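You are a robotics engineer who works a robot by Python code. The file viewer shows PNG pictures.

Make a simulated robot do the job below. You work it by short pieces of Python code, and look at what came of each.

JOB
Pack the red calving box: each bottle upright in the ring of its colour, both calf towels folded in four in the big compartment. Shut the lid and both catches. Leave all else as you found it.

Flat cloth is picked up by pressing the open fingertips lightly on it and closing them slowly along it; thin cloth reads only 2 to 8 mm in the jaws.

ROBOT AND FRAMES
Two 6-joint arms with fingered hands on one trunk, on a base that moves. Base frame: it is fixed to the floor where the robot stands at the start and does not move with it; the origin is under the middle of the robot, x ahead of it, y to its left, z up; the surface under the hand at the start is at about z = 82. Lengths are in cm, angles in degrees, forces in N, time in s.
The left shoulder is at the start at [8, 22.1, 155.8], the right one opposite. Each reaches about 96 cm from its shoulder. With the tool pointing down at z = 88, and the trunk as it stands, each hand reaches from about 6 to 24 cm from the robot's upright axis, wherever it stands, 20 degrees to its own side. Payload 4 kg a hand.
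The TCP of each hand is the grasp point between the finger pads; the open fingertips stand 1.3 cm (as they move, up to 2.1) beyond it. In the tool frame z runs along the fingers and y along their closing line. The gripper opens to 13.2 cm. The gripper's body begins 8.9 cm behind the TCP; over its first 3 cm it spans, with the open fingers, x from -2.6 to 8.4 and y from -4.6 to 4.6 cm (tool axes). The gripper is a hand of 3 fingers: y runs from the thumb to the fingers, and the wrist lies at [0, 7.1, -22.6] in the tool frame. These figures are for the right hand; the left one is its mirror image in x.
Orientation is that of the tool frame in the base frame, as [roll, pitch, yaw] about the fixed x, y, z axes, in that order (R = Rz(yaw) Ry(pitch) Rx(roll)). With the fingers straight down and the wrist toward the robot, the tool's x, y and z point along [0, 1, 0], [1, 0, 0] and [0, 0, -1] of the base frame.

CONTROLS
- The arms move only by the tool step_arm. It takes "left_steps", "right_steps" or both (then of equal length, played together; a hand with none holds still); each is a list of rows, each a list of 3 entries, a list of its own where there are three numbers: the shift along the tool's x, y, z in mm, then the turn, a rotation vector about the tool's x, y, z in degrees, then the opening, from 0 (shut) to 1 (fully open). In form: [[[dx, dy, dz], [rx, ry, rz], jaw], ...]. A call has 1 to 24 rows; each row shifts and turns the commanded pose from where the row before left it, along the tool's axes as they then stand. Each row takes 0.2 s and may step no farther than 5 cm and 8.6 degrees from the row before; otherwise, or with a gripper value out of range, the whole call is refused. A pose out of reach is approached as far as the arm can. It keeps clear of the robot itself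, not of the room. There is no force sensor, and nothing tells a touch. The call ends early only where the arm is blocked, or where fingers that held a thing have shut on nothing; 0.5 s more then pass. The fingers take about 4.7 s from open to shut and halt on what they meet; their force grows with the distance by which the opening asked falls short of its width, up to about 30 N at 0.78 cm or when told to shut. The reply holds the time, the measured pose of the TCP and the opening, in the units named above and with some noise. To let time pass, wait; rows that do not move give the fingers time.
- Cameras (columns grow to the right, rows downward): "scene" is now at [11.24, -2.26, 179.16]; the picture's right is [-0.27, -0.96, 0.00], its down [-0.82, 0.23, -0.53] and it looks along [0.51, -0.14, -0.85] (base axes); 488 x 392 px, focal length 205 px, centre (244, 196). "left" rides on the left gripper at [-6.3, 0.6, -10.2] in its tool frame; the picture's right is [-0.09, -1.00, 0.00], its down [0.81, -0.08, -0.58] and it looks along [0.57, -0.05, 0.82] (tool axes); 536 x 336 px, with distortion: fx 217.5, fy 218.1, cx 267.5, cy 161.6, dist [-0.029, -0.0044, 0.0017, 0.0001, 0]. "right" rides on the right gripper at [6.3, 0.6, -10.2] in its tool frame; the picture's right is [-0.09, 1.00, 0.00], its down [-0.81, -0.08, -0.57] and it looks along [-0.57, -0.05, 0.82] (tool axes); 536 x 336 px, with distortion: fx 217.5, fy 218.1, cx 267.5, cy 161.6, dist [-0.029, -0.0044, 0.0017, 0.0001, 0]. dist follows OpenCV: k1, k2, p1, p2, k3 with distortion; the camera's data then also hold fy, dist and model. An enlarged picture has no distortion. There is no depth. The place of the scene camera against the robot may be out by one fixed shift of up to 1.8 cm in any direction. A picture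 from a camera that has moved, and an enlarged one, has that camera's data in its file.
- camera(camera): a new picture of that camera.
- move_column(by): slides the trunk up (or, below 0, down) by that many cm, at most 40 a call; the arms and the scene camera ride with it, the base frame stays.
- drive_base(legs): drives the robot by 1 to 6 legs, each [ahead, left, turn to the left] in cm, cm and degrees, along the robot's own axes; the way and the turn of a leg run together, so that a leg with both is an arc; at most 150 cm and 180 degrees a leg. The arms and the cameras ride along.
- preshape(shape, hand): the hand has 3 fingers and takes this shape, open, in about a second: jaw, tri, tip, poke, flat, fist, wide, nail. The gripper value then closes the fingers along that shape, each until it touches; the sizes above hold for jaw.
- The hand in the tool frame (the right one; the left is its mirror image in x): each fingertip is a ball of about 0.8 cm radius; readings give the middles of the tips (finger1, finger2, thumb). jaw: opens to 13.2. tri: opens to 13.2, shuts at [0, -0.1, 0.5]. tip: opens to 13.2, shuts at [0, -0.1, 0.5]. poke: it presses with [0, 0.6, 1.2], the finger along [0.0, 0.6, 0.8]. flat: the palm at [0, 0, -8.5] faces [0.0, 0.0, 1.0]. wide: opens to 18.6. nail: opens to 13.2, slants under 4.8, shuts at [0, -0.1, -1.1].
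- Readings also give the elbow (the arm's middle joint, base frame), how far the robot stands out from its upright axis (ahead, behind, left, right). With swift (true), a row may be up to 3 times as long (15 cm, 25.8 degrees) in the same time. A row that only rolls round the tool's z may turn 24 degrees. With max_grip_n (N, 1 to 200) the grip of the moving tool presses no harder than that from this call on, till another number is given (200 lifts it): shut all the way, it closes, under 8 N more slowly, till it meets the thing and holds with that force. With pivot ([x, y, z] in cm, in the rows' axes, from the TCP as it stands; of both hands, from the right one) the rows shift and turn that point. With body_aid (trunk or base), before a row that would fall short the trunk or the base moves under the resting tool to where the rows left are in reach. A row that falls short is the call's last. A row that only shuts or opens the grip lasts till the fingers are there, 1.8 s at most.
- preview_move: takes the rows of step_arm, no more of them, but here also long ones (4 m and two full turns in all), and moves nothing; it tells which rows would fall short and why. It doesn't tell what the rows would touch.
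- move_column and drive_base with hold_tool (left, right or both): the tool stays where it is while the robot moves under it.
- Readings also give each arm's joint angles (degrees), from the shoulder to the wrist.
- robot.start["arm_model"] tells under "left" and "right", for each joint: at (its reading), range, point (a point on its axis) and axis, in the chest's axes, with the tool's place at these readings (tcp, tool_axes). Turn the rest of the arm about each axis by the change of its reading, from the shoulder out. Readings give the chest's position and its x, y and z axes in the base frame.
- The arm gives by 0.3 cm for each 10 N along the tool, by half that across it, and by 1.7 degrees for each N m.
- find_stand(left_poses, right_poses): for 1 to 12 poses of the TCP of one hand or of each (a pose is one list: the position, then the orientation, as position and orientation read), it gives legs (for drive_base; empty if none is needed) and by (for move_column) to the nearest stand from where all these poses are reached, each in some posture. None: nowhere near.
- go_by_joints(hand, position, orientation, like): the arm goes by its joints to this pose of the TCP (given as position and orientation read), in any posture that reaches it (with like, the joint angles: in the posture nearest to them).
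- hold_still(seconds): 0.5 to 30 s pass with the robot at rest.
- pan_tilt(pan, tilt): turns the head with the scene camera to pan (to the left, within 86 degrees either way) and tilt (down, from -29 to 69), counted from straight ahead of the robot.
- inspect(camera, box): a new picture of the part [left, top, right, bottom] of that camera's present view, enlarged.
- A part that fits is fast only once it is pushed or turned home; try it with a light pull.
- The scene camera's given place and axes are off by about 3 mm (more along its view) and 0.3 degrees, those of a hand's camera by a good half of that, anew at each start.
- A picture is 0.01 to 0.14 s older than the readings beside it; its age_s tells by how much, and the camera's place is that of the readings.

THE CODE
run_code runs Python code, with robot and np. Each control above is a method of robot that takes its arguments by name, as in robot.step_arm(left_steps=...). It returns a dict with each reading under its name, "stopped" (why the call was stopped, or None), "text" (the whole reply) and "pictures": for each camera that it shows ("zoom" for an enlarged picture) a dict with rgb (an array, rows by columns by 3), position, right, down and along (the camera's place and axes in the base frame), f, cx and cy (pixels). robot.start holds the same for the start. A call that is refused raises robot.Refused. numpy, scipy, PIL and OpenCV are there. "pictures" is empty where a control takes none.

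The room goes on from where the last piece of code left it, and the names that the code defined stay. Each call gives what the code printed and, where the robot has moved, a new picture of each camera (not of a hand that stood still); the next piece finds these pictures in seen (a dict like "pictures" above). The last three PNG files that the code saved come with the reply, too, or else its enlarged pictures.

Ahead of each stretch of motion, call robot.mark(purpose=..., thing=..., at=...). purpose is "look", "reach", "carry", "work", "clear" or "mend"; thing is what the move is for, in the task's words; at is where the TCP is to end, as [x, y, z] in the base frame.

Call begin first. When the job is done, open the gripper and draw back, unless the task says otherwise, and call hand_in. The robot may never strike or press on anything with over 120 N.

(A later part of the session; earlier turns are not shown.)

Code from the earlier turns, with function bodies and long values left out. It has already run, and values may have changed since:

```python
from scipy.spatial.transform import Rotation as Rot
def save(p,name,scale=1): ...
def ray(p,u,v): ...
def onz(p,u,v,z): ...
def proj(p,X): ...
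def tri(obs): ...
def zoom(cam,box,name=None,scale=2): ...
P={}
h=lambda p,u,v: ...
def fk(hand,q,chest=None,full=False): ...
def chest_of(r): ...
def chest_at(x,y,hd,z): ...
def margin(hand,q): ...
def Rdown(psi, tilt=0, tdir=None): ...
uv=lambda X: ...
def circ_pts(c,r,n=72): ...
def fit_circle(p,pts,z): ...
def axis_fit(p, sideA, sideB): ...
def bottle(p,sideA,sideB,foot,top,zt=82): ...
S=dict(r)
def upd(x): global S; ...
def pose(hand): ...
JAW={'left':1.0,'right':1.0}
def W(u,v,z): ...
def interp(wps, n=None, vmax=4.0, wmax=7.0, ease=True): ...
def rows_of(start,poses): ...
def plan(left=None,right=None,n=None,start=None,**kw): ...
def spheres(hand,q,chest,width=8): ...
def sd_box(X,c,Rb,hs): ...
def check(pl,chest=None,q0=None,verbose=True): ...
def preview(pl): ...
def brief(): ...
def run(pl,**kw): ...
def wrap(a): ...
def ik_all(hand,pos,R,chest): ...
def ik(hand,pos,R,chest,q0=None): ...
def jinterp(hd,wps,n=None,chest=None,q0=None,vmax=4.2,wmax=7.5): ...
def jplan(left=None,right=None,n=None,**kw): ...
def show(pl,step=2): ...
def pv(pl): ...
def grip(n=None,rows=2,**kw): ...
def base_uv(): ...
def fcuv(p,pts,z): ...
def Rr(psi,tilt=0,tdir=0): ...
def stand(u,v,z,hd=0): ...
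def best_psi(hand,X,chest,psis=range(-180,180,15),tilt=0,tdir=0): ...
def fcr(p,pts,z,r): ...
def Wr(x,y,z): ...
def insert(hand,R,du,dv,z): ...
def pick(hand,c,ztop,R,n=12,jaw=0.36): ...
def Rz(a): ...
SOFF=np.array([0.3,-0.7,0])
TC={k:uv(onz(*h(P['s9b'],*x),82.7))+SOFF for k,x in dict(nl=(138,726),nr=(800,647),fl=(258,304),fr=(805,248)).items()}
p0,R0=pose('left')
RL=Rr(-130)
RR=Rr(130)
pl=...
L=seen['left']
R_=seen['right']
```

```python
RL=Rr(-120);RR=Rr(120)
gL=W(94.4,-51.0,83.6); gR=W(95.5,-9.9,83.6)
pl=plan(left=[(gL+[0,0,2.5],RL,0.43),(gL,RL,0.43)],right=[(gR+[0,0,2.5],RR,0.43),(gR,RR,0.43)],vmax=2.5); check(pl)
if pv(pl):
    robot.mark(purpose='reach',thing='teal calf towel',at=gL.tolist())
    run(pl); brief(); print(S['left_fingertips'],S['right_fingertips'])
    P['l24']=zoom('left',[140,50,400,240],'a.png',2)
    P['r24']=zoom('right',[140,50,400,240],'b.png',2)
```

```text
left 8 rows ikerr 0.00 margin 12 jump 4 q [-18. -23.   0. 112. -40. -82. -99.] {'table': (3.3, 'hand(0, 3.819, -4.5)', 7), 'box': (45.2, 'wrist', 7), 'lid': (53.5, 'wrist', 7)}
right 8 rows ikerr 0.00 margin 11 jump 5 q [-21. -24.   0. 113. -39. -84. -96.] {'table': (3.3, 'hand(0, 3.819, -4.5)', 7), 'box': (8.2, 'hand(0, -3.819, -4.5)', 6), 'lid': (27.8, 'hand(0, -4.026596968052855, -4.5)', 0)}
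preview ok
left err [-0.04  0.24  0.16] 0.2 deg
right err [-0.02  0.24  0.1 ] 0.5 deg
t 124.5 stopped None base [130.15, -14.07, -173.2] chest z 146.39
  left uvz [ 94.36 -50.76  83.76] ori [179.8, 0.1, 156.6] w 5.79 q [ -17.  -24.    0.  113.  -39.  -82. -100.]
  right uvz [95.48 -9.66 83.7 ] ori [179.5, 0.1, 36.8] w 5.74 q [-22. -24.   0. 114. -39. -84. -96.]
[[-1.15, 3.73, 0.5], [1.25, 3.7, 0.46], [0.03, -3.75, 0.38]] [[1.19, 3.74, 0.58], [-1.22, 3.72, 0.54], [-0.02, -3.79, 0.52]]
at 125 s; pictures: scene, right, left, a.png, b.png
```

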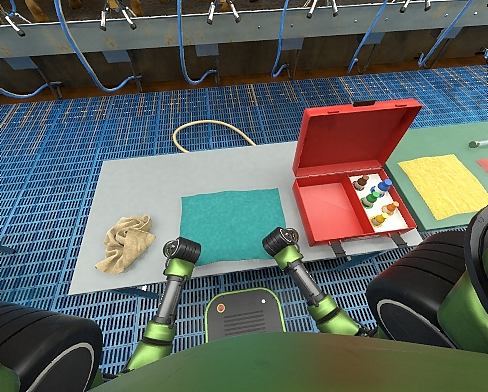

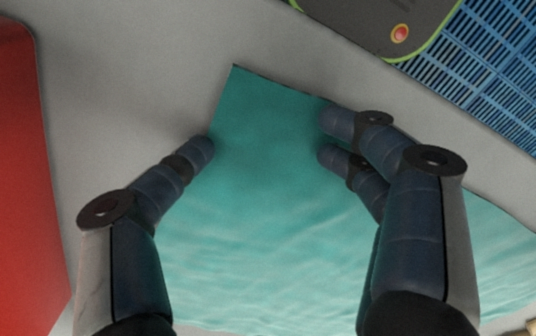

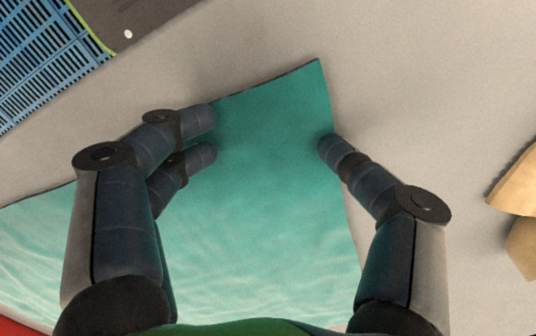

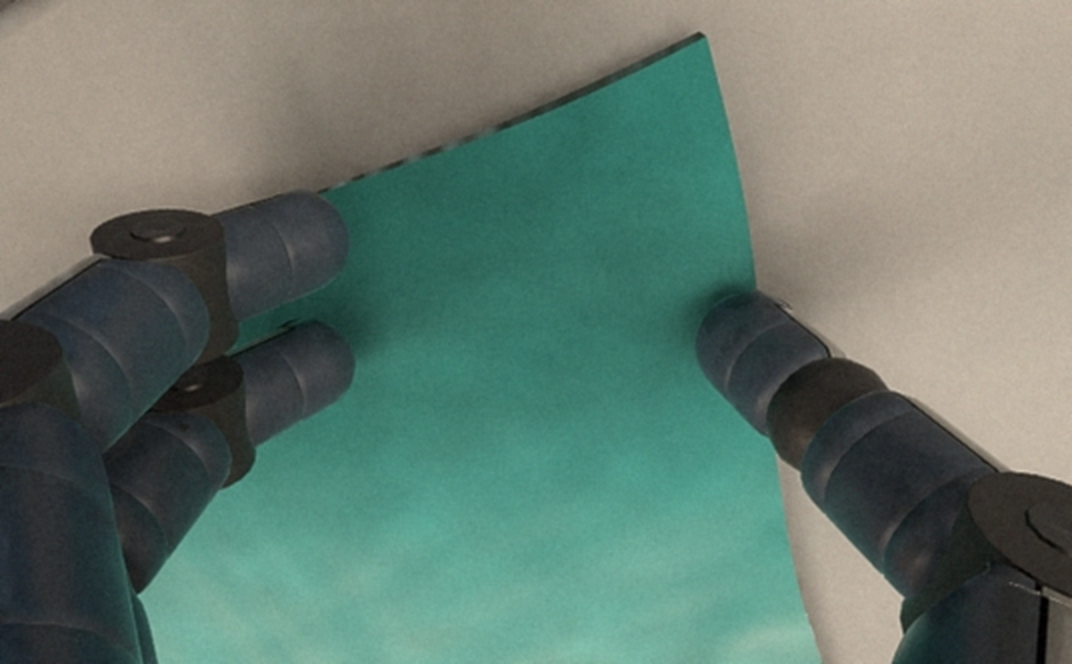

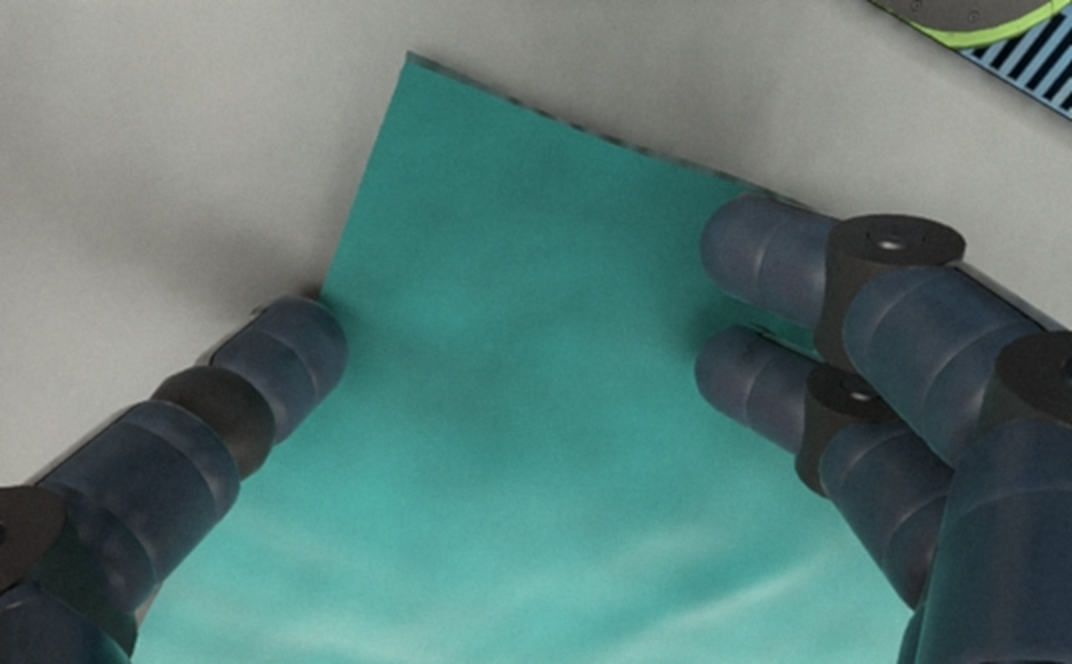

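```python
def slow_close(hands,n=12,force=30,dz=0):
    st={}
    for hd in hands:
        st[hd+'_steps']=[[[0,0,dz/n],[0,0,0],round(JAW[hd]*(1-(i+1)/n),3)] for i in range(n)]+[[[0,0,0],[0,0,0],0]]*2; JAW[hd]=0
    x=upd(robot.step_arm(max_grip_n=force,**st)); print(x['stopped'],[(S[hd+'_width'],S[hd+'_fingertips'],uv(pose(hd)[0])) for hd in hands])
robot.mark(purpose='work',thing='teal calf towel',at=gL.tolist())
slow_close(['left','right'])
P['l25']=zoom('left',[140,50,400,240],'a.png',2)
P['r25']=zoom('right',[140,50,400,240],'b.png',2)
```

```text
stopped in row 5 (left hand): the held thing left the tool; the commanded pose is now the measured one [(3.36, [[-1.22, 2.5, 0.6], [1.28, 2.49, 0.53], [0.03, -2.57, 0.4]], array([ 94.3 , -50.78,  83.79])), (3.71, [[1.19, 2.73, 0.42], [-1.21, 2.48, 0.48], [0.03, -2.73, 0.45]], array([95.39, -9.62, 83.73]))]
at 128 s; pictures: scene, right, left, a.png, b.png
```

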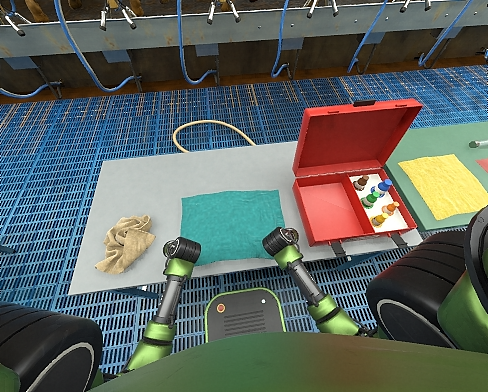

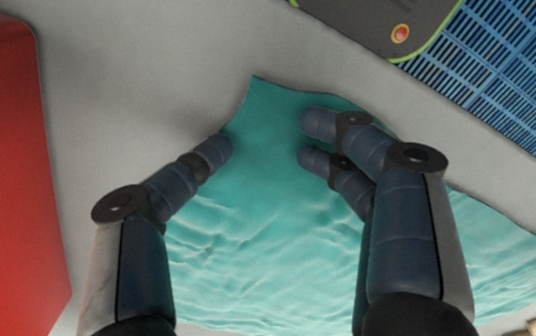

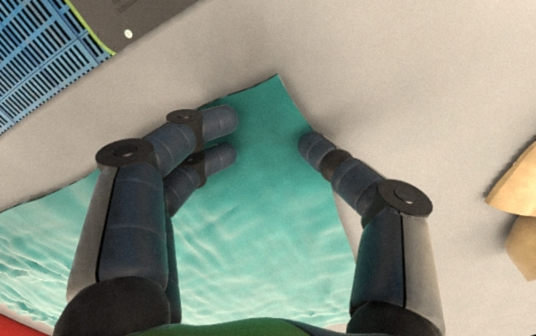

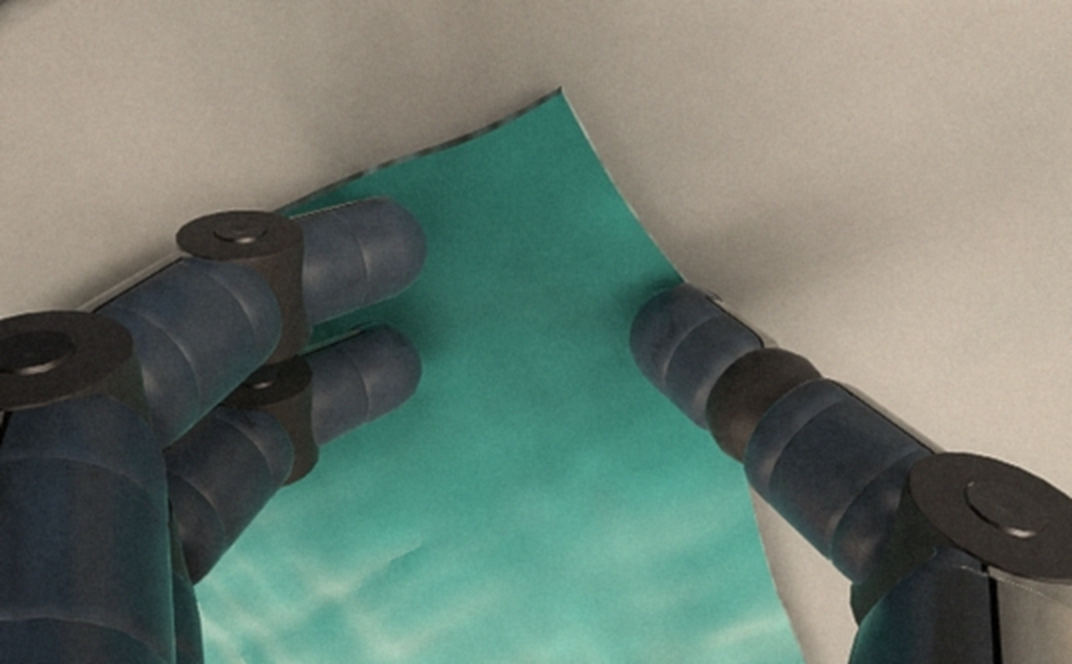

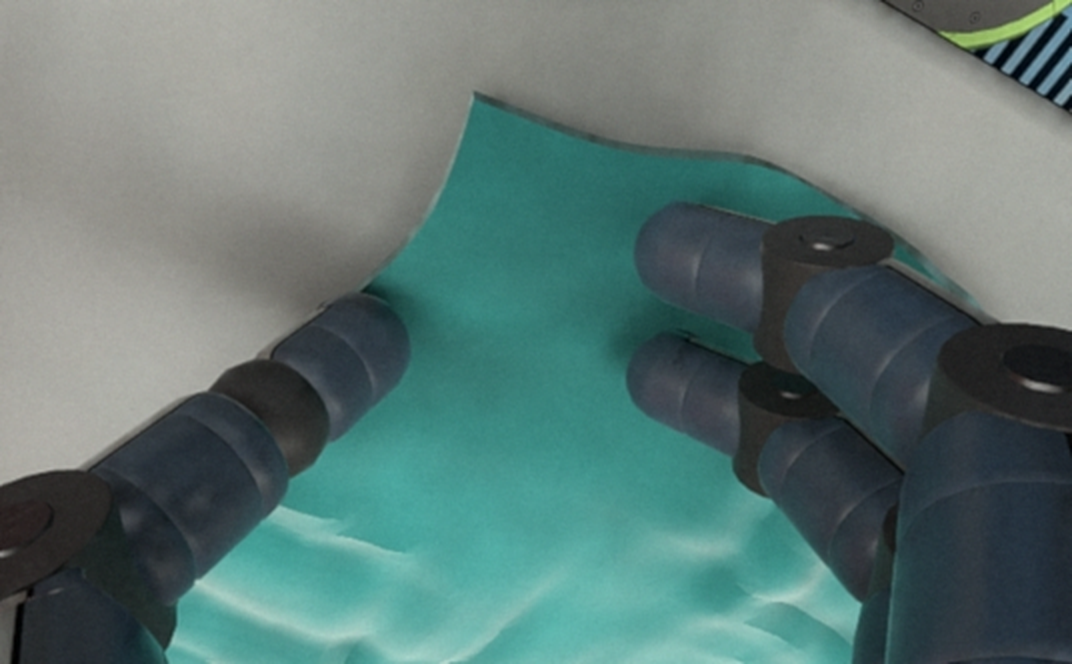

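```python
rows=[[[0,0,1.5],[0,0,0],0.24],[[0,0,0],[0,0,0],0],[[0,0,0],[0,0,0],0]]
x=upd(robot.step_arm(left_steps=rows,right_steps=rows,max_grip_n=30)); print(x['stopped']); brief(); print(S['left_fingertips'],S['right_fingertips'])
P['l26']=zoom('left',[140,50,400,240],'a.png',2)
P['r26']=zoom('right',[140,50,400,240],'b.png',2)
```

```text
None
t 133.6 stopped None base [130.15, -14.08, -173.2] chest z 146.37
  left uvz [ 94.34 -50.75  83.74] ori [179.8, 0.2, 156.7] w 0.0 q [ -18.  -24.    0.  113.  -39.  -82. -100.]
  right uvz [95.39 -9.64 83.72] ori [179.6, 0.1, 36.9] w 3.23 q [-22. -24.   0. 114. -39. -84. -96.]
[[-1.25, 0.61, 0.65], [1.15, 0.87, 0.5], [0.0, -0.95, 0.4]] [[1.17, 2.41, 0.46], [-1.23, 2.34, 0.41], [-0.05, -2.57, 0.37]]
at 134 s; pictures: scene, right, left, a.png, b.png
```

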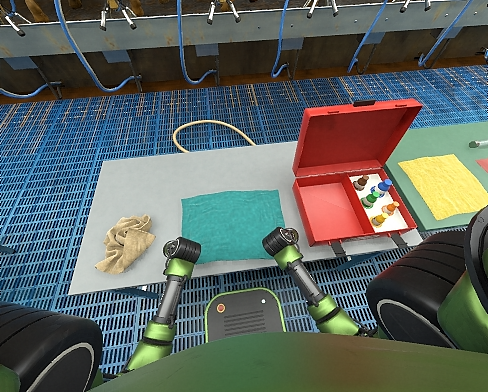

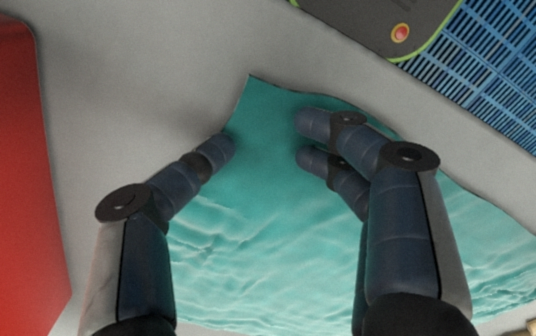

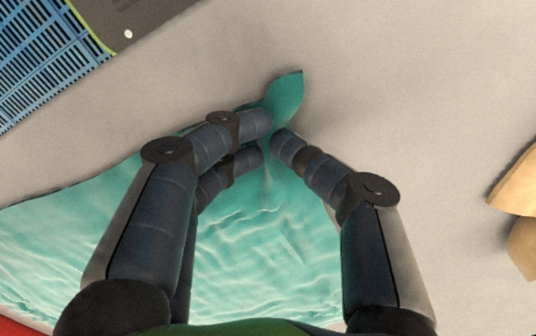

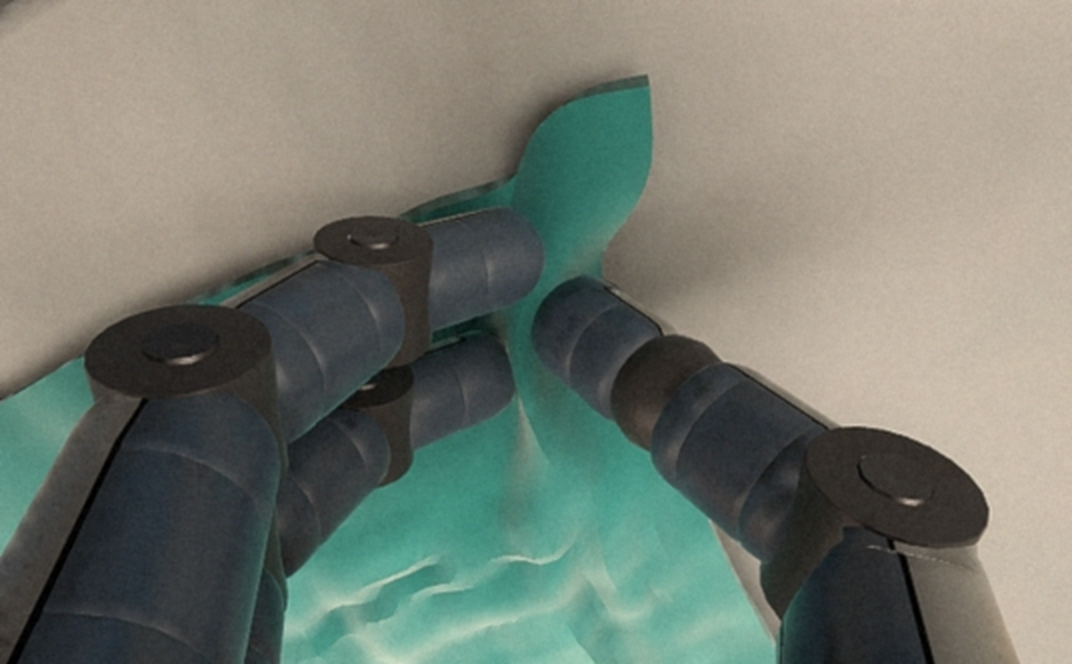

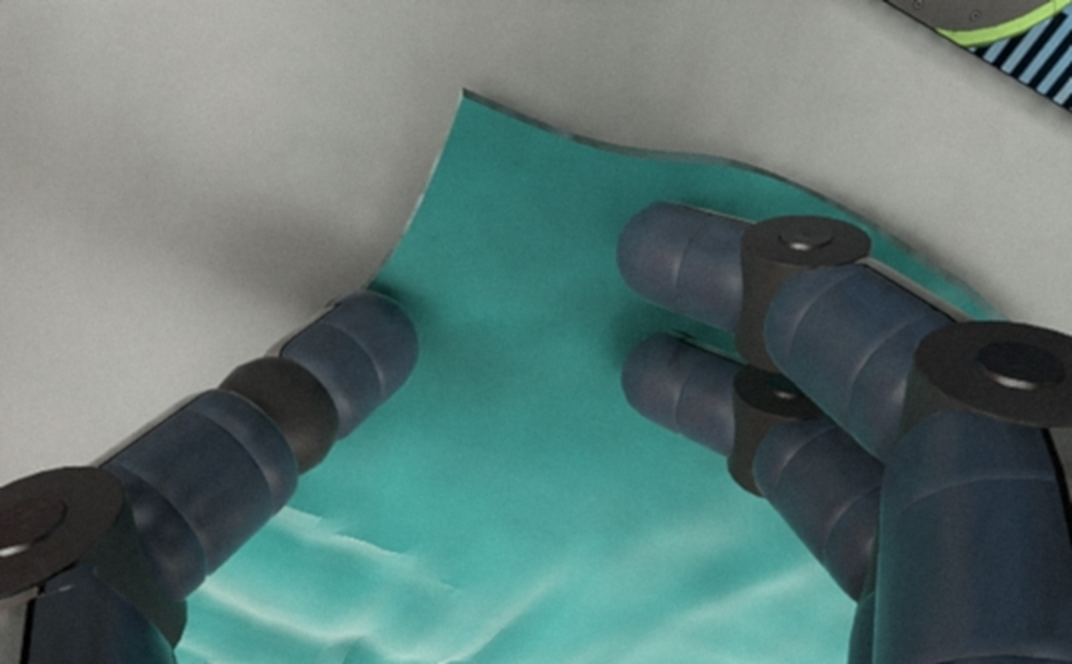

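```python
rows=[[[0,0,-1.0],[0,0,0],0],[[0,0,-1.0],[0,0,0],0],[[0,0,0],[0,0,0],0],[[0,0,0],[0,0,0],0]]
x=upd(robot.step_arm(right_steps=rows,max_grip_n=30)); print(x['stopped']); brief(); print(S['right_fingertips'])
P['r27']=zoom('right',[140,50,400,240],'b.png',2)
```

```text
None
t 134.4 stopped None base [130.15, -14.08, -173.2] chest z 146.37
  left uvz [ 94.34 -50.74  83.75] ori [179.8, 0.2, 156.7] w 0.0 q [ -17.  -24.    0.  113.  -39.  -82. -100.]
  right uvz [95.38 -9.63 83.78] ori [179.6, 0.0, 36.9] w 3.31 q [-22. -24.   0. 114. -39. -84. -96.]
[[1.22, 2.5, 0.49], [-1.19, 2.57, 0.54], [-0.05, -2.57, 0.37]]
at 134 s; pictures: scene, b.png
```

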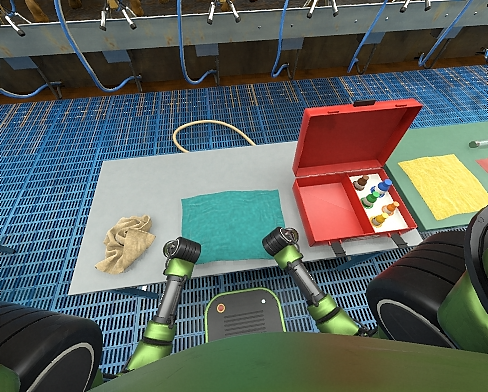

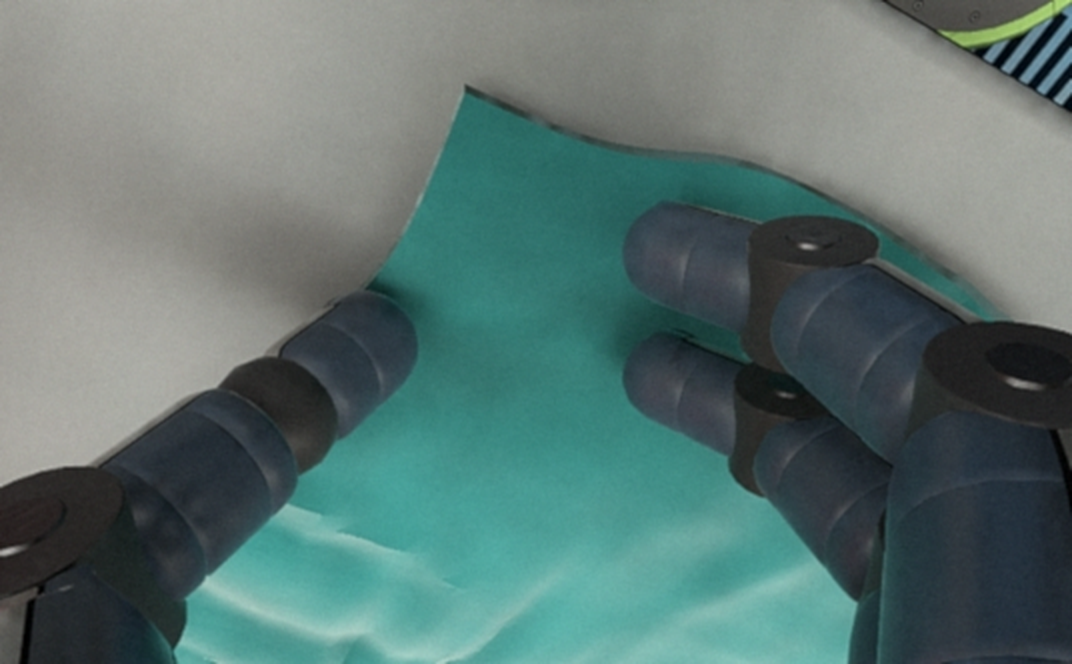

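```python
robot.mark(purpose='mend',thing='teal calf towel',at=gR.tolist())
rows=[[[0,0,-0.5],[0,0,0],0.3],[[0,0,0],[0,0,0],0.3],[[0,0,0],[0,0,0],0],[[0,0,0],[0,0,0],0]]
x=upd(robot.step_arm(right_steps=rows,max_grip_n=200)); print(x['stopped']); brief(); print(S['right_fingertips'])
P['r28']=zoom('right',[140,50,400,240],'b.png',2)
```

```text
None
t 138.0 stopped None base [130.15, -14.08, -173.2] chest z 146.37
  left uvz [ 94.34 -50.74  83.74] ori [179.8, 0.2, 156.7] w 0.0 q [ -17.  -24.    0.  113.  -39.  -82. -100.]
  right uvz [95.46 -9.61 83.76] ori [179.5, 0.0, 36.8] w 0.0 q [-22. -24.   0. 114. -39. -84. -96.]
[[1.19, -0.11, 0.32], [-1.24, -0.04, 0.45], [0.02, 0.38, -0.03]]
at 138 s; pictures: scene, right, b.png
```

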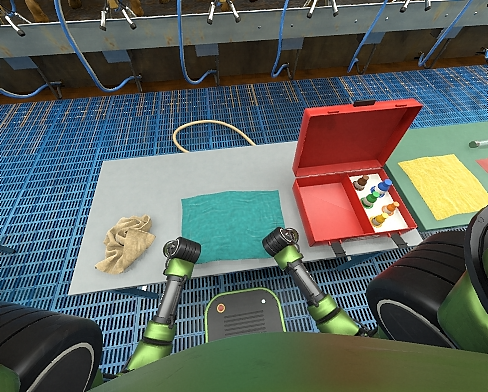

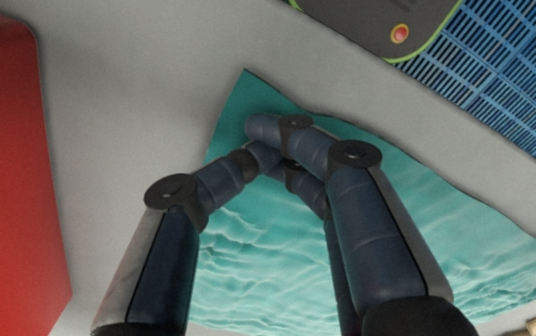

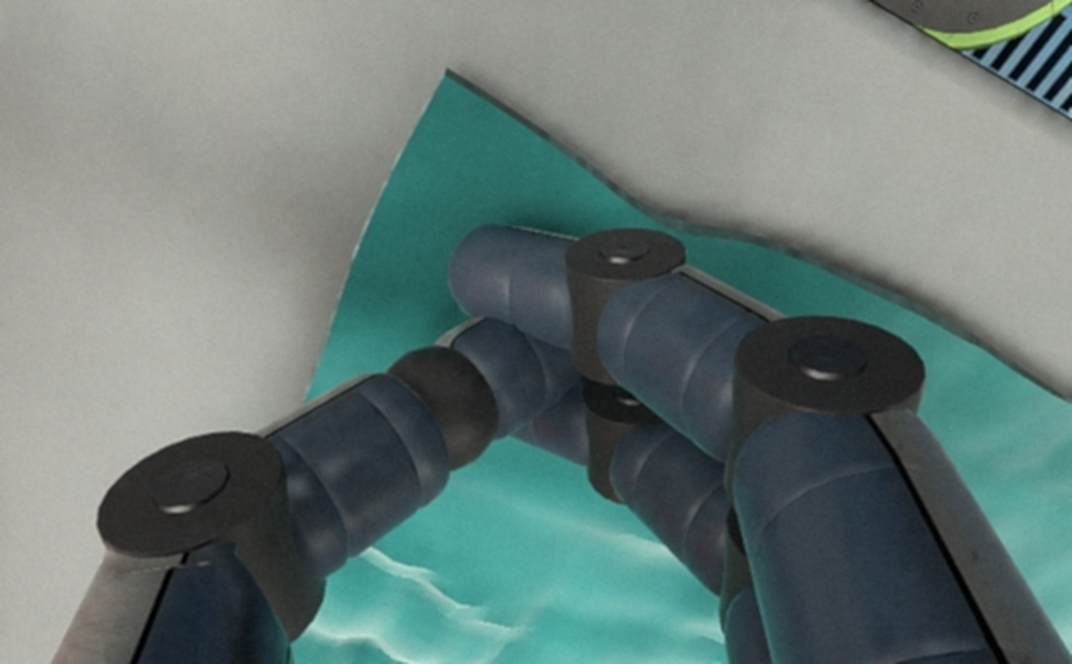

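```python
a=P['r28']; print([uv(onz(*h(a,*x),82.6)) for x in [(447,70),(355,250),(305,400),(660,215),(900,300)]])
def Rx(a): return Rot.from_euler('x',a,degrees=True).as_matrix()
RR=Rr(118)@Rx(-0.5)
p0,R0=pose('right'); gR=W(95.2,-10.9,83.5)
print('tips',[uv(gR+RR@np.array(t)) for t in [(1.2,4.6,0.5),(-1.2,4.6,0.5),(0,-4.6,0.4)]])
```

```text
[array([98.56, -6.93, 82.6 ]), array([95.35, -6.57, 82.6 ]), array([92.05, -6.62, 82.6 ]), array([ 97.95, -10.81,  82.6 ]), array([ 98.35, -15.36,  82.6 ])]
tips [array([ 98.42, -14.4 ,  83.04]), array([ 96.3 , -15.53,  83.04]), array([93.04, -6.84, 83.06])]
at 138 s; pictures: none, as the robot has not moved
```

```python
RR=Rr(114)@Rx(-0.5); gR=W(95.2,-11.3,83.5)
ps=[(p0+[0,0,0.9],R0,0.2),(gR+[0,0,1.3],RR,0.57),(gR+[0,0,1.3],RR,0.57),(gR+[0,0,1.3],RR,0.57),(gR+[0,0,0.5],RR,0.57),(gR,RR,0.57)]
run({'right':((p0,R0,0),ps)}); print(S['right_width'],S['right_fingertips'],uv(pose('right')[0]))
P['r29']=zoom('right',[140,50,400,240],'a.png',2)
if S['right_width']>7:
    grip(200,rows=3,right=0); print(S['right_fingertips'],uv(pose('right')[0]))
    P['r30']=zoom('right',[140,50,400,240],'b.png',2)
```

```text
right err [-0.07 -0.05  0.18] 0.1 deg
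7.42 [[1.14, 4.52, 0.44], [-1.18, 4.54, 0.45], [0.0, -4.67, 0.36]] [ 95.13 -11.35  83.68]
grip {'right': 0.98} None
[[1.26, 2.1, 0.47], [-1.2, 2.39, 0.43], [0.05, 0.8, -0.09]] [ 95.09 -11.45  83.63]
at 147 s; pictures: scene, right, a.png, b.png
```

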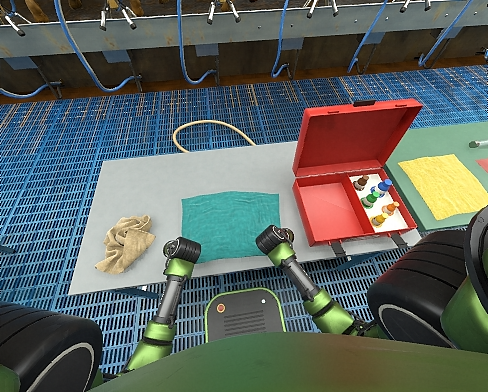

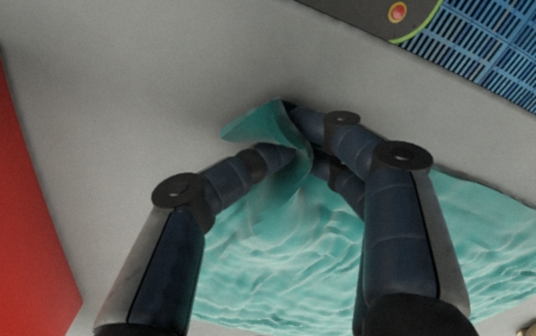

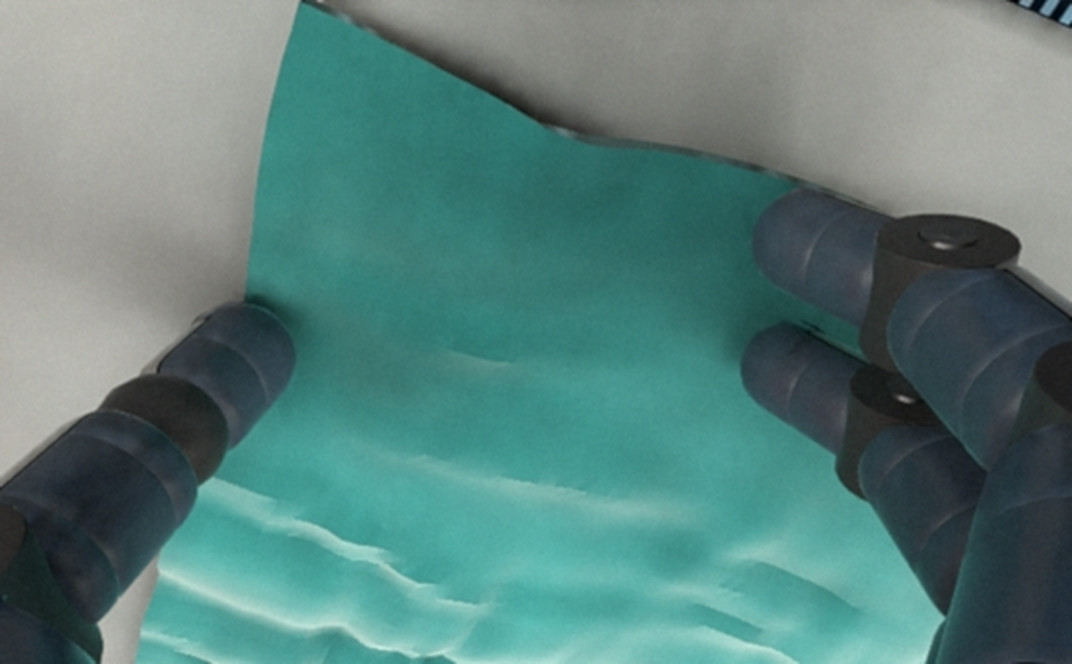

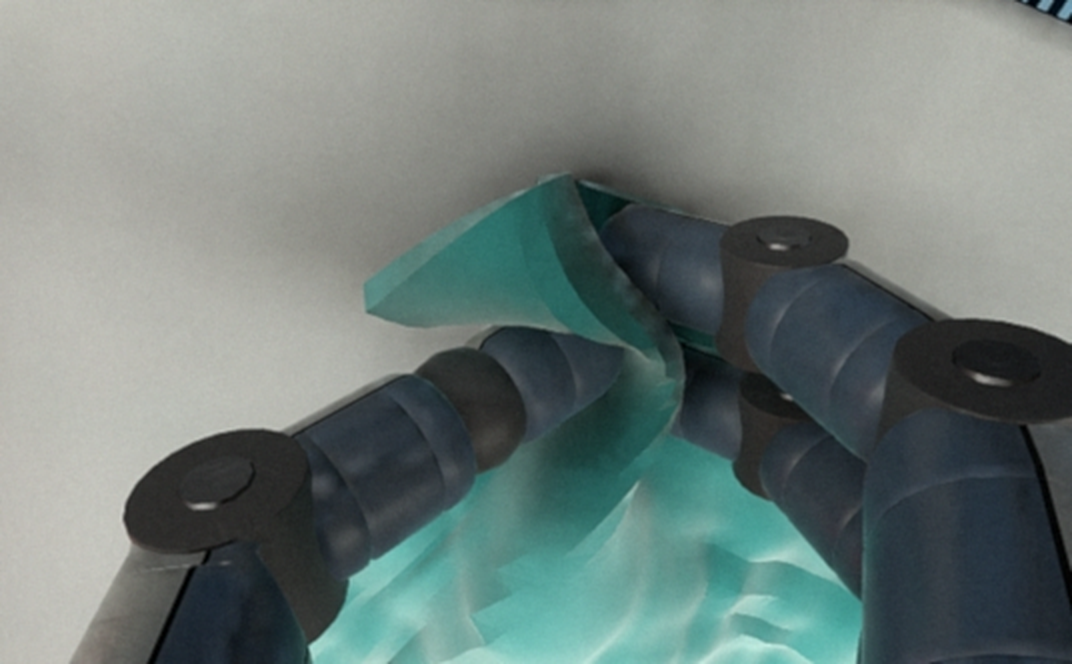

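```python
pL,RL0=pose('left');pR,RR0=pose('right')
JAW['left']=0;JAW['right']=0
RL1=Rr(-125,10,180);RR1=Rr(120,10,180)
pl=plan(left=[(W(93,-50.6,88),RL0,0),(W(88.5,-50.2,93),Rr(-123,5,180),0),(W(80,-49.8,95.5),RL1,0)],
        right=[(W(93.8,-11.2,88),RR0,0),(W(89.3,-10.8,93),Rr(118,5,180),0),(W(80.8,-10.3,95.5),RR1,0)],vmax=2.5); check(pl)
if pv(pl):
    robot.mark(purpose='work',thing='teal calf towel',at=W(66.3,-48.8,85).tolist())
    run(pl); brief(); print(S['left_fingertips'],S['right_fingertips'])
    P['s31']=zoom('scene',[150,160,330,280],'a.png',2)
```

```text
left 10 rows ikerr 0.00 margin 15 jump 5 q [ -11.    5.    0.  106.  -35. -100. -127.] {'table': (4.8, 'hand(0, 2.4, -4.5)', 0), 'box': (45.5, 'wrist', 0), 'lid': (45.1, 'wrist', 9)}
right 10 rows ikerr 0.00 margin 11 jump 6 q [ -13.    5.    0.  106.  -37. -104. -122.] {'table': (4.7, 'hand(0, 2.4, -4.5)', 0), 'box': (10.0, 'hand(0, -3, -9)', 0), 'lid': (15.4, 'hand(0, -3, -9)', 9)}
preview ok
left err [-0.   -0.   -0.12] 0.1 deg
right err [ 0.    0.03 -0.07] 0.3 deg
t 149.5 stopped None base [130.15, -14.08, -173.2] chest z 146.37
  left uvz [ 80.   -49.8   95.38] ori [174.2, 8.2, 151.2] w 0.0 q [ -11.    4.    0.  107.  -35. -100. -127.]
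  right uvz [ 80.8  -10.27  95.43] ori [175.1, -8.7, 36.8] w 0.91 q [ -13.    4.    0.  107.  -37. -104. -122.]
[[-1.25, 0.61, 0.65], [1.15, 0.87, 0.5], [0.05, -0.9, 0.4]] [[1.12, 2.02, 0.45], [-1.2, 2.39, 0.43], [0.05, 0.8, -0.09]]
at 150 s; pictures: scene, right, left, a.png
```

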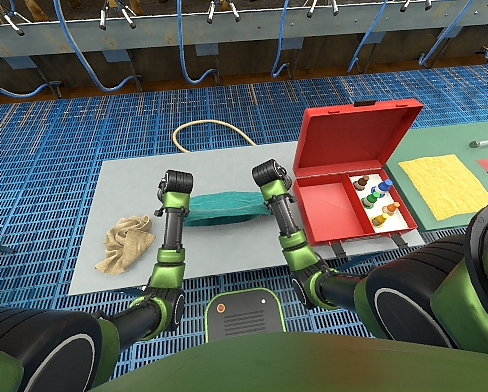

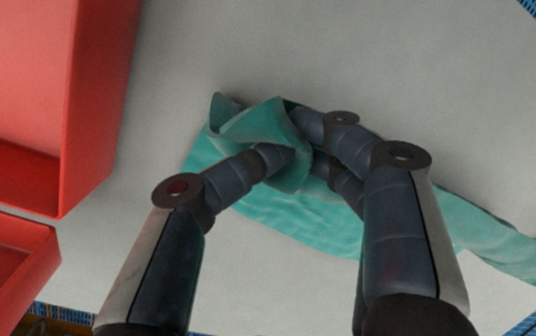

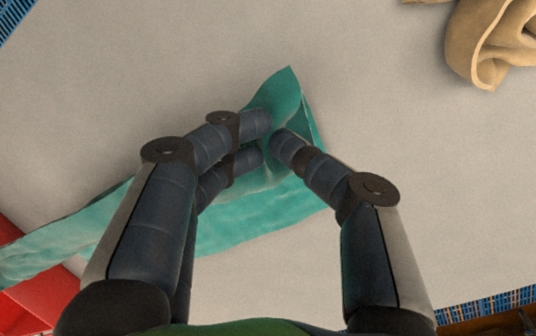

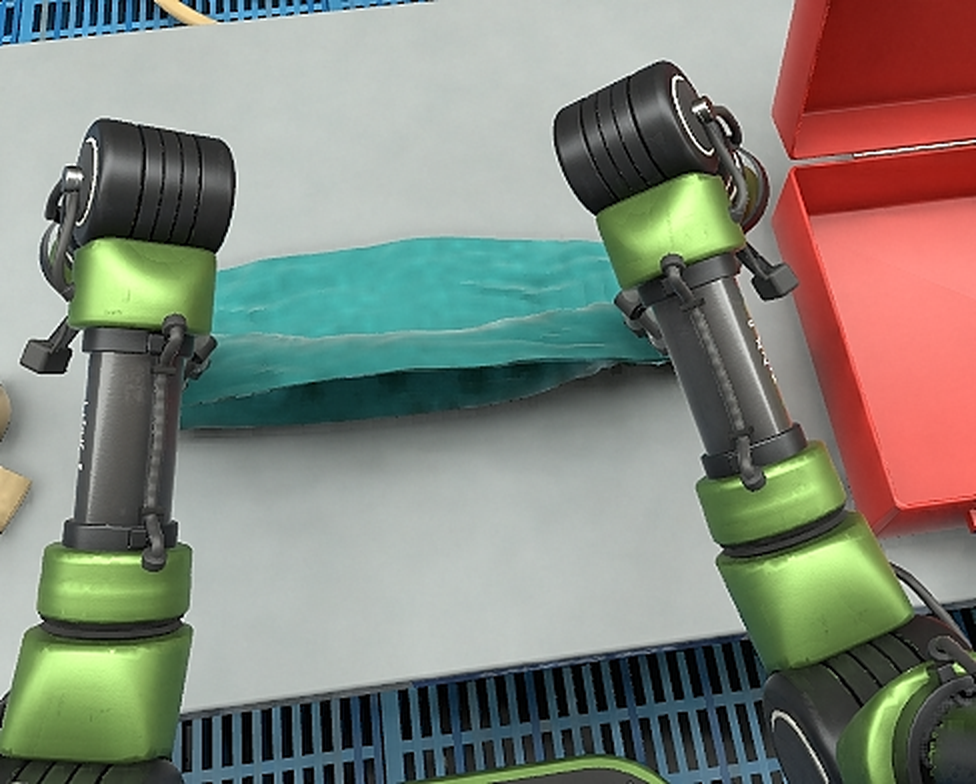

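```python
L=seen['left'];R_=seen['right']
print('fl',uv(onz(L,327,207,82.6)),'fr',uv(onz(R_,181,172,82.6)),[uv(onz(*h(P['s31'],*x),82.6))+SOFF for x in [(220,270),(430,237),(600,243)]])
print('crease',[uv(onz(*h(P['s31'],*x),83.5))+SOFF for x in [(185,428),(400,420),(600,368)]])
print(uv(onz(L,326,150,83)),uv(onz(R_,215,93,83)))
ch=chest_of(S)
for t in (15,20,25,30): print(t,[(ik(hd,X,Rr(ps,t,180),ch)[0].round().tolist(),round(ik(hd,X,Rr(ps,t,180),ch)[1],1)) for hd,X,ps in [('left',W(66.3,-48.8,85.3),-125),('right',W(67,-9.5,85.3),122)]])
```

```text
fl [ 64.75 -49.11  82.6 ] fr [69.33 -4.72 82.6 ] [array([ 64.61, -48.03,  82.6 ]), array([ 63.75, -28.95,  82.6 ]), array([ 66.51, -13.65,  82.6 ])]
crease [array([ 79.83, -50.8 ,  83.5 ]), array([ 81.56, -33.21,  83.5 ]), array([ 79.19, -16.  ,  83.5 ])]
[ 72.63 -52.19  83.  ] [79.9 -5.6 83. ]
15 [([-9.0, 31.0, 0.0, 52.0, -34.0, -80.0, -115.0], 0), ([-8.0, 30.0, 0.0, 53.0, -34.0, -82.0, -113.0], 0)]
20 [([-9.0, 36.0, 0.0, 42.0, -33.0, -80.0, -116.0], 0), ([-8.0, 35.0, 0.0, 45.0, -34.0, -82.0, -114.0], 0)]
25 [([-8.0, 44.0, 0.0, 27.0, -32.0, -78.0, -115.0], 0), ([-8.0, 42.0, 0.0, 31.0, -33.0, -81.0, -114.0], 0)]
30 [([-8.0, 52.0, 0.0, 12.0, -32.0, -75.0, -114.0], np.float64(1.3)), ([-7.0, 51.0, 0.0, 12.0, -33.0, -77.0, -112.0], np.float64(0.9))]
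at 150 s; pictures: none, as the robot has not moved
```

```python
RL2=Rr(-128,23,180);RR2=Rr(124,23,180)
pl=plan(left=[(W(72.5,-49.3,91.5),Rr(-127,18,180),0),(W(67.5,-48.8,87.3),RL2,0),(W(66.0,-48.6,85.3),RL2,0)],
        right=[(W(74.2,-9.7,91),Rr(122,18,180),0),(W(70,-9.2,87.2),RR2,0),(W(68.5,-9.0,85.3),RR2,0)],vmax=2.5); check(pl)
if pv(pl):
    run(pl); brief()
    P['s32']=zoom('scene',[160,160,320,260],'a.png',2)
```

```text
left 9 rows ikerr 0.00 margin 15 jump 12 q [  -8.   40.    0.   35.  -32.  -78. -119.] {'table': (4.9, 'hand(0, -2.4, -4.5)', 8), 'box': (44.2, 'wrist', 8), 'lid': (40.8, 'wrist', 8)}
right 9 rows ikerr 0.00 margin 11 jump 9 q [  -7.   33.    0.   47.  -32.  -84. -119.] {'table': (4.9, 'hand(0, -2.4, -4.5)', 8), 'box': (8.1, 'hand(0, -3, -9)', 8), 'lid': (7.6, 'hand(0, -3, -9)', 8)}
preview ok
left err [-0.08 -0.   -0.03] 0.3 deg
right err [-0.04 -0.03 -0.03] 0.1 deg
t 152.4 stopped None base [130.16, -14.08, -173.2] chest z 146.37
  left uvz [ 65.92 -48.6   85.27] ori [165.2, 18.2, 146.4] w 0.0 q [  -8.   38.    0.   39.  -31.  -79. -120.]
  right uvz [68.46 -9.03 85.27] ori [166.6, -18.9, 43.0] w 0.9 q [  -8.   32.    0.   50.  -32.  -85. -119.]
at 152 s; pictures: scene, right, left, a.png
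```

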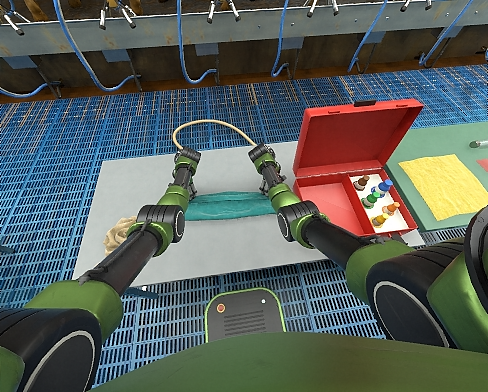

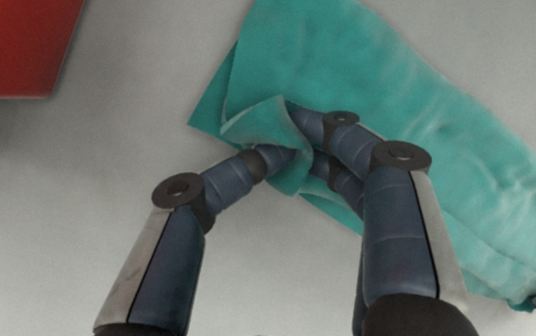

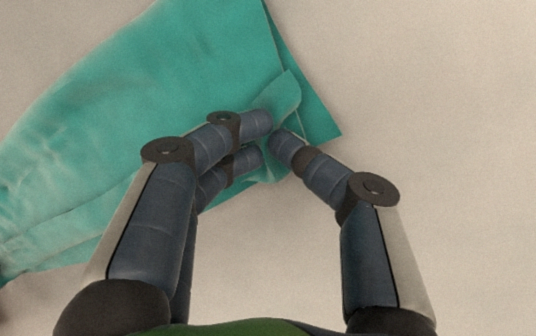

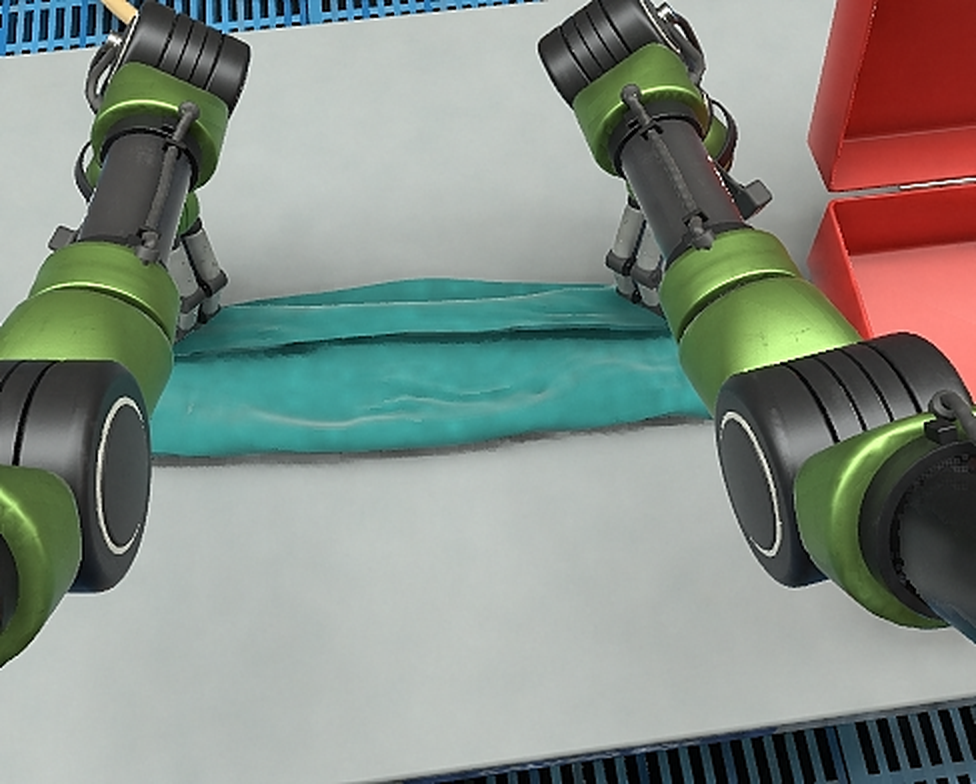

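```python
pL,RL0=pose('left');pR,RR0=pose('right')
robot.mark(purpose='clear',thing='teal calf towel',at=W(66,-52,96).tolist())
grip(left=0.27,right=0.27,rows=1)
pl=plan(left=[(W(65.2,-49.3,88.5),Rr(-128,15,180),0.35),(W(67,-53,96),Rr(-125),0.5)],right=[(W(67.6,-8.6,88.5),Rr(124,15,180),0.35),(W(71,-6.5,96),Rr(125),0.5)],vmax=3); check(pl)
run(pl); brief()
P['s33']=zoom('scene',[160,160,320,260],'a.png',2)
```

```text
grip {'left': 2.42, 'right': 2.91} None
left 6 rows ikerr 0.00 margin 29 jump 13 q [  -5.   18.    0.   90.  -34.  -86. -124.] {'table': (6.1, 'hand(0, -3.4002256827145008, -4.5)', 0), 'box': (44.9, 'wrist', 0), 'lid': (41.1, 'wrist', 0)}
right 6 rows ikerr 0.00 margin 27 jump 11 q [  -6.   12.    0.   98.  -34.  -88. -124.] {'table': (6.2, 'hand(0, -3.3993319148140766, -4.5)', 0), 'box': (7.7, 'hand(0, -3.57401551241575, -4.5)', 1), 'lid': (6.0, 'hand(0, -3.9879150668368366, -4.5)', 4)}
left err [ 0.05 -0.02 -0.03] 0.4 deg
right err [-0.03 -0.03  0.09] 0.2 deg
t 156.4 stopped None base [130.15, -14.08, -173.2] chest z 146.37
  left uvz [ 67.05 -53.02  95.97] ori [179.6, -0.1, 151.7] w 6.53 q [  -5.   17.    0.   91.  -34.  -86. -124.]
  right uvz [70.97 -6.53 96.09] ori [-179.9, -0.2, 41.8] w 6.5 q [  -6.   11.    0.  100.  -35.  -89. -125.]
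at 156 s; pictures: scene, right, left, a.png
```

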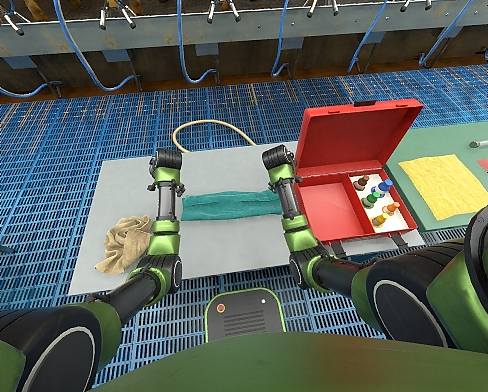

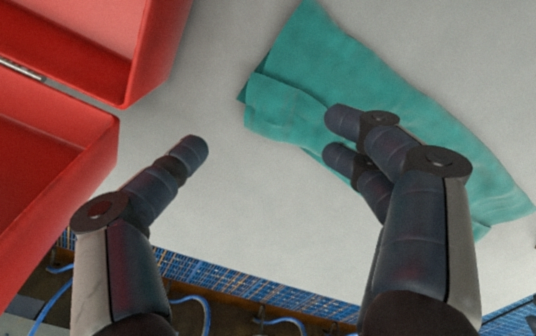

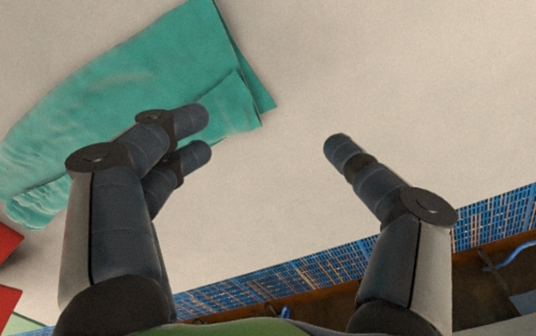

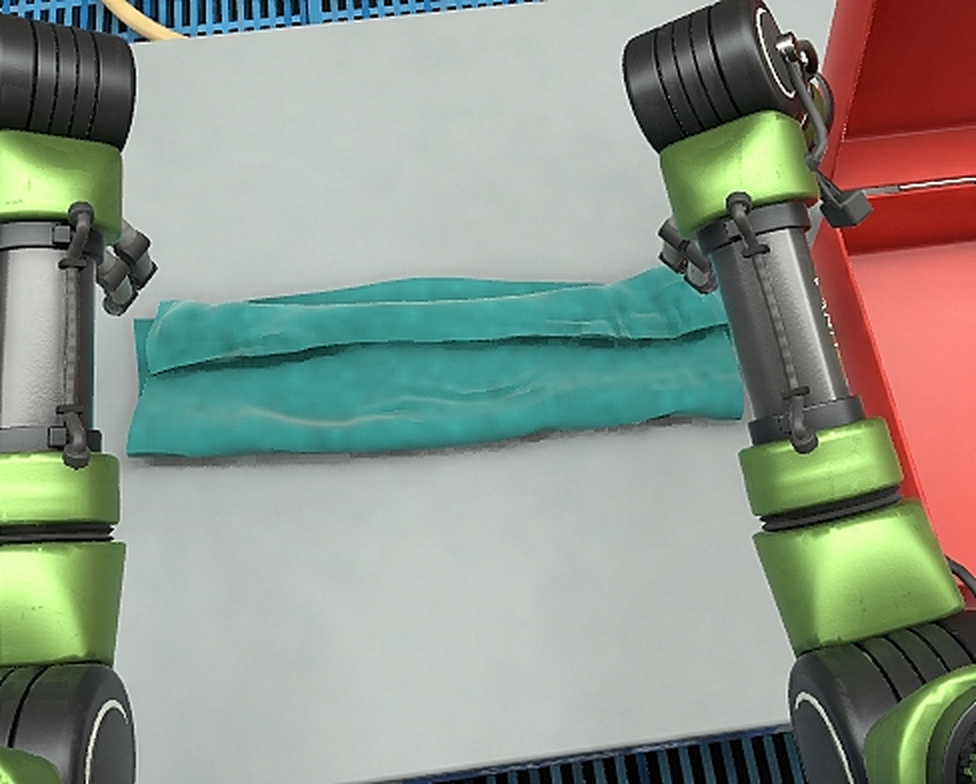

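```python
a=P['s33']; L=seen['left'];R_=seen['right'];P['l33f']=L;P['r33f']=R_
f=lambda pts,z:[ (uv(onz(*h(a,*x),z))+SOFF).round(1)[:2].tolist() for x in pts]
print('bottom far',f([(134,319),(300,291),(420,277),(560,283)],82.6))
print('curl',f([(162,301),(240,303),(340,304),(450,300),(560,288),(620,285),(660,268)],83.4))
print('flap edge',f([(148,374),(230,355),(330,344),(450,340),(560,334),(650,338),(725,323)],83.6))
print('crease',f([(128,456),(240,452),(350,450),(450,445),(560,428),(650,417),(742,419)],82.9))
print('L: bottom corner',uv(onz(L,276,107,82.6)),'curl corner',uv(onz(L,262,125,83.2)),'flap corner',uv(onz(L,236,68,83.6)))
print('R: bottom corner',uv(onz(R_,236,99,82.6)),'curl corner',uv(onz(R_,244,126,83.2)),'flap corner',uv(onz(R_,252,72,83.6)))
P['l33']=zoom('left',[100,0,340,180],'a.png',2);P['r33']=zoom('right',[200,0,440,180],'b.png',2)
zoom('left',[0,120,150,240],'c.png',2)
```

```text
bottom far [[64.3, -52.2], [63.5, -38.9], [63.5, -29.2], [65.6, -18.0]]
curl [[63.4, -49.8], [64.4, -43.6], [65.6, -35.7], [66.4, -27.0], [66.5, -18.1], [66.9, -13.3], [65.8, -9.8]]
flap edge [[69.9, -50.8], [69.1, -44.5], [69.2, -36.7], [70.2, -27.4], [70.8, -18.8], [72.1, -11.9], [71.6, -5.8]]
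crease [[76.3, -52.4], [77.1, -44.1], [78.1, -35.9], [78.7, -28.4], [78.4, -20.0], [78.5, -13.1], [79.6, -6.2]]
L: bottom corner [ 64.27 -52.4   82.6 ] curl corner [ 63.37 -50.04  83.2 ] flap corner [ 70.09 -51.04  83.6 ]
R: bottom corner [67.61 -4.34 82.6 ] curl corner [65.39 -6.49 83.2 ] flap corner [71.26 -4.51 83.6 ]
at 156 s; pictures: a.png, b.png, c.png
```

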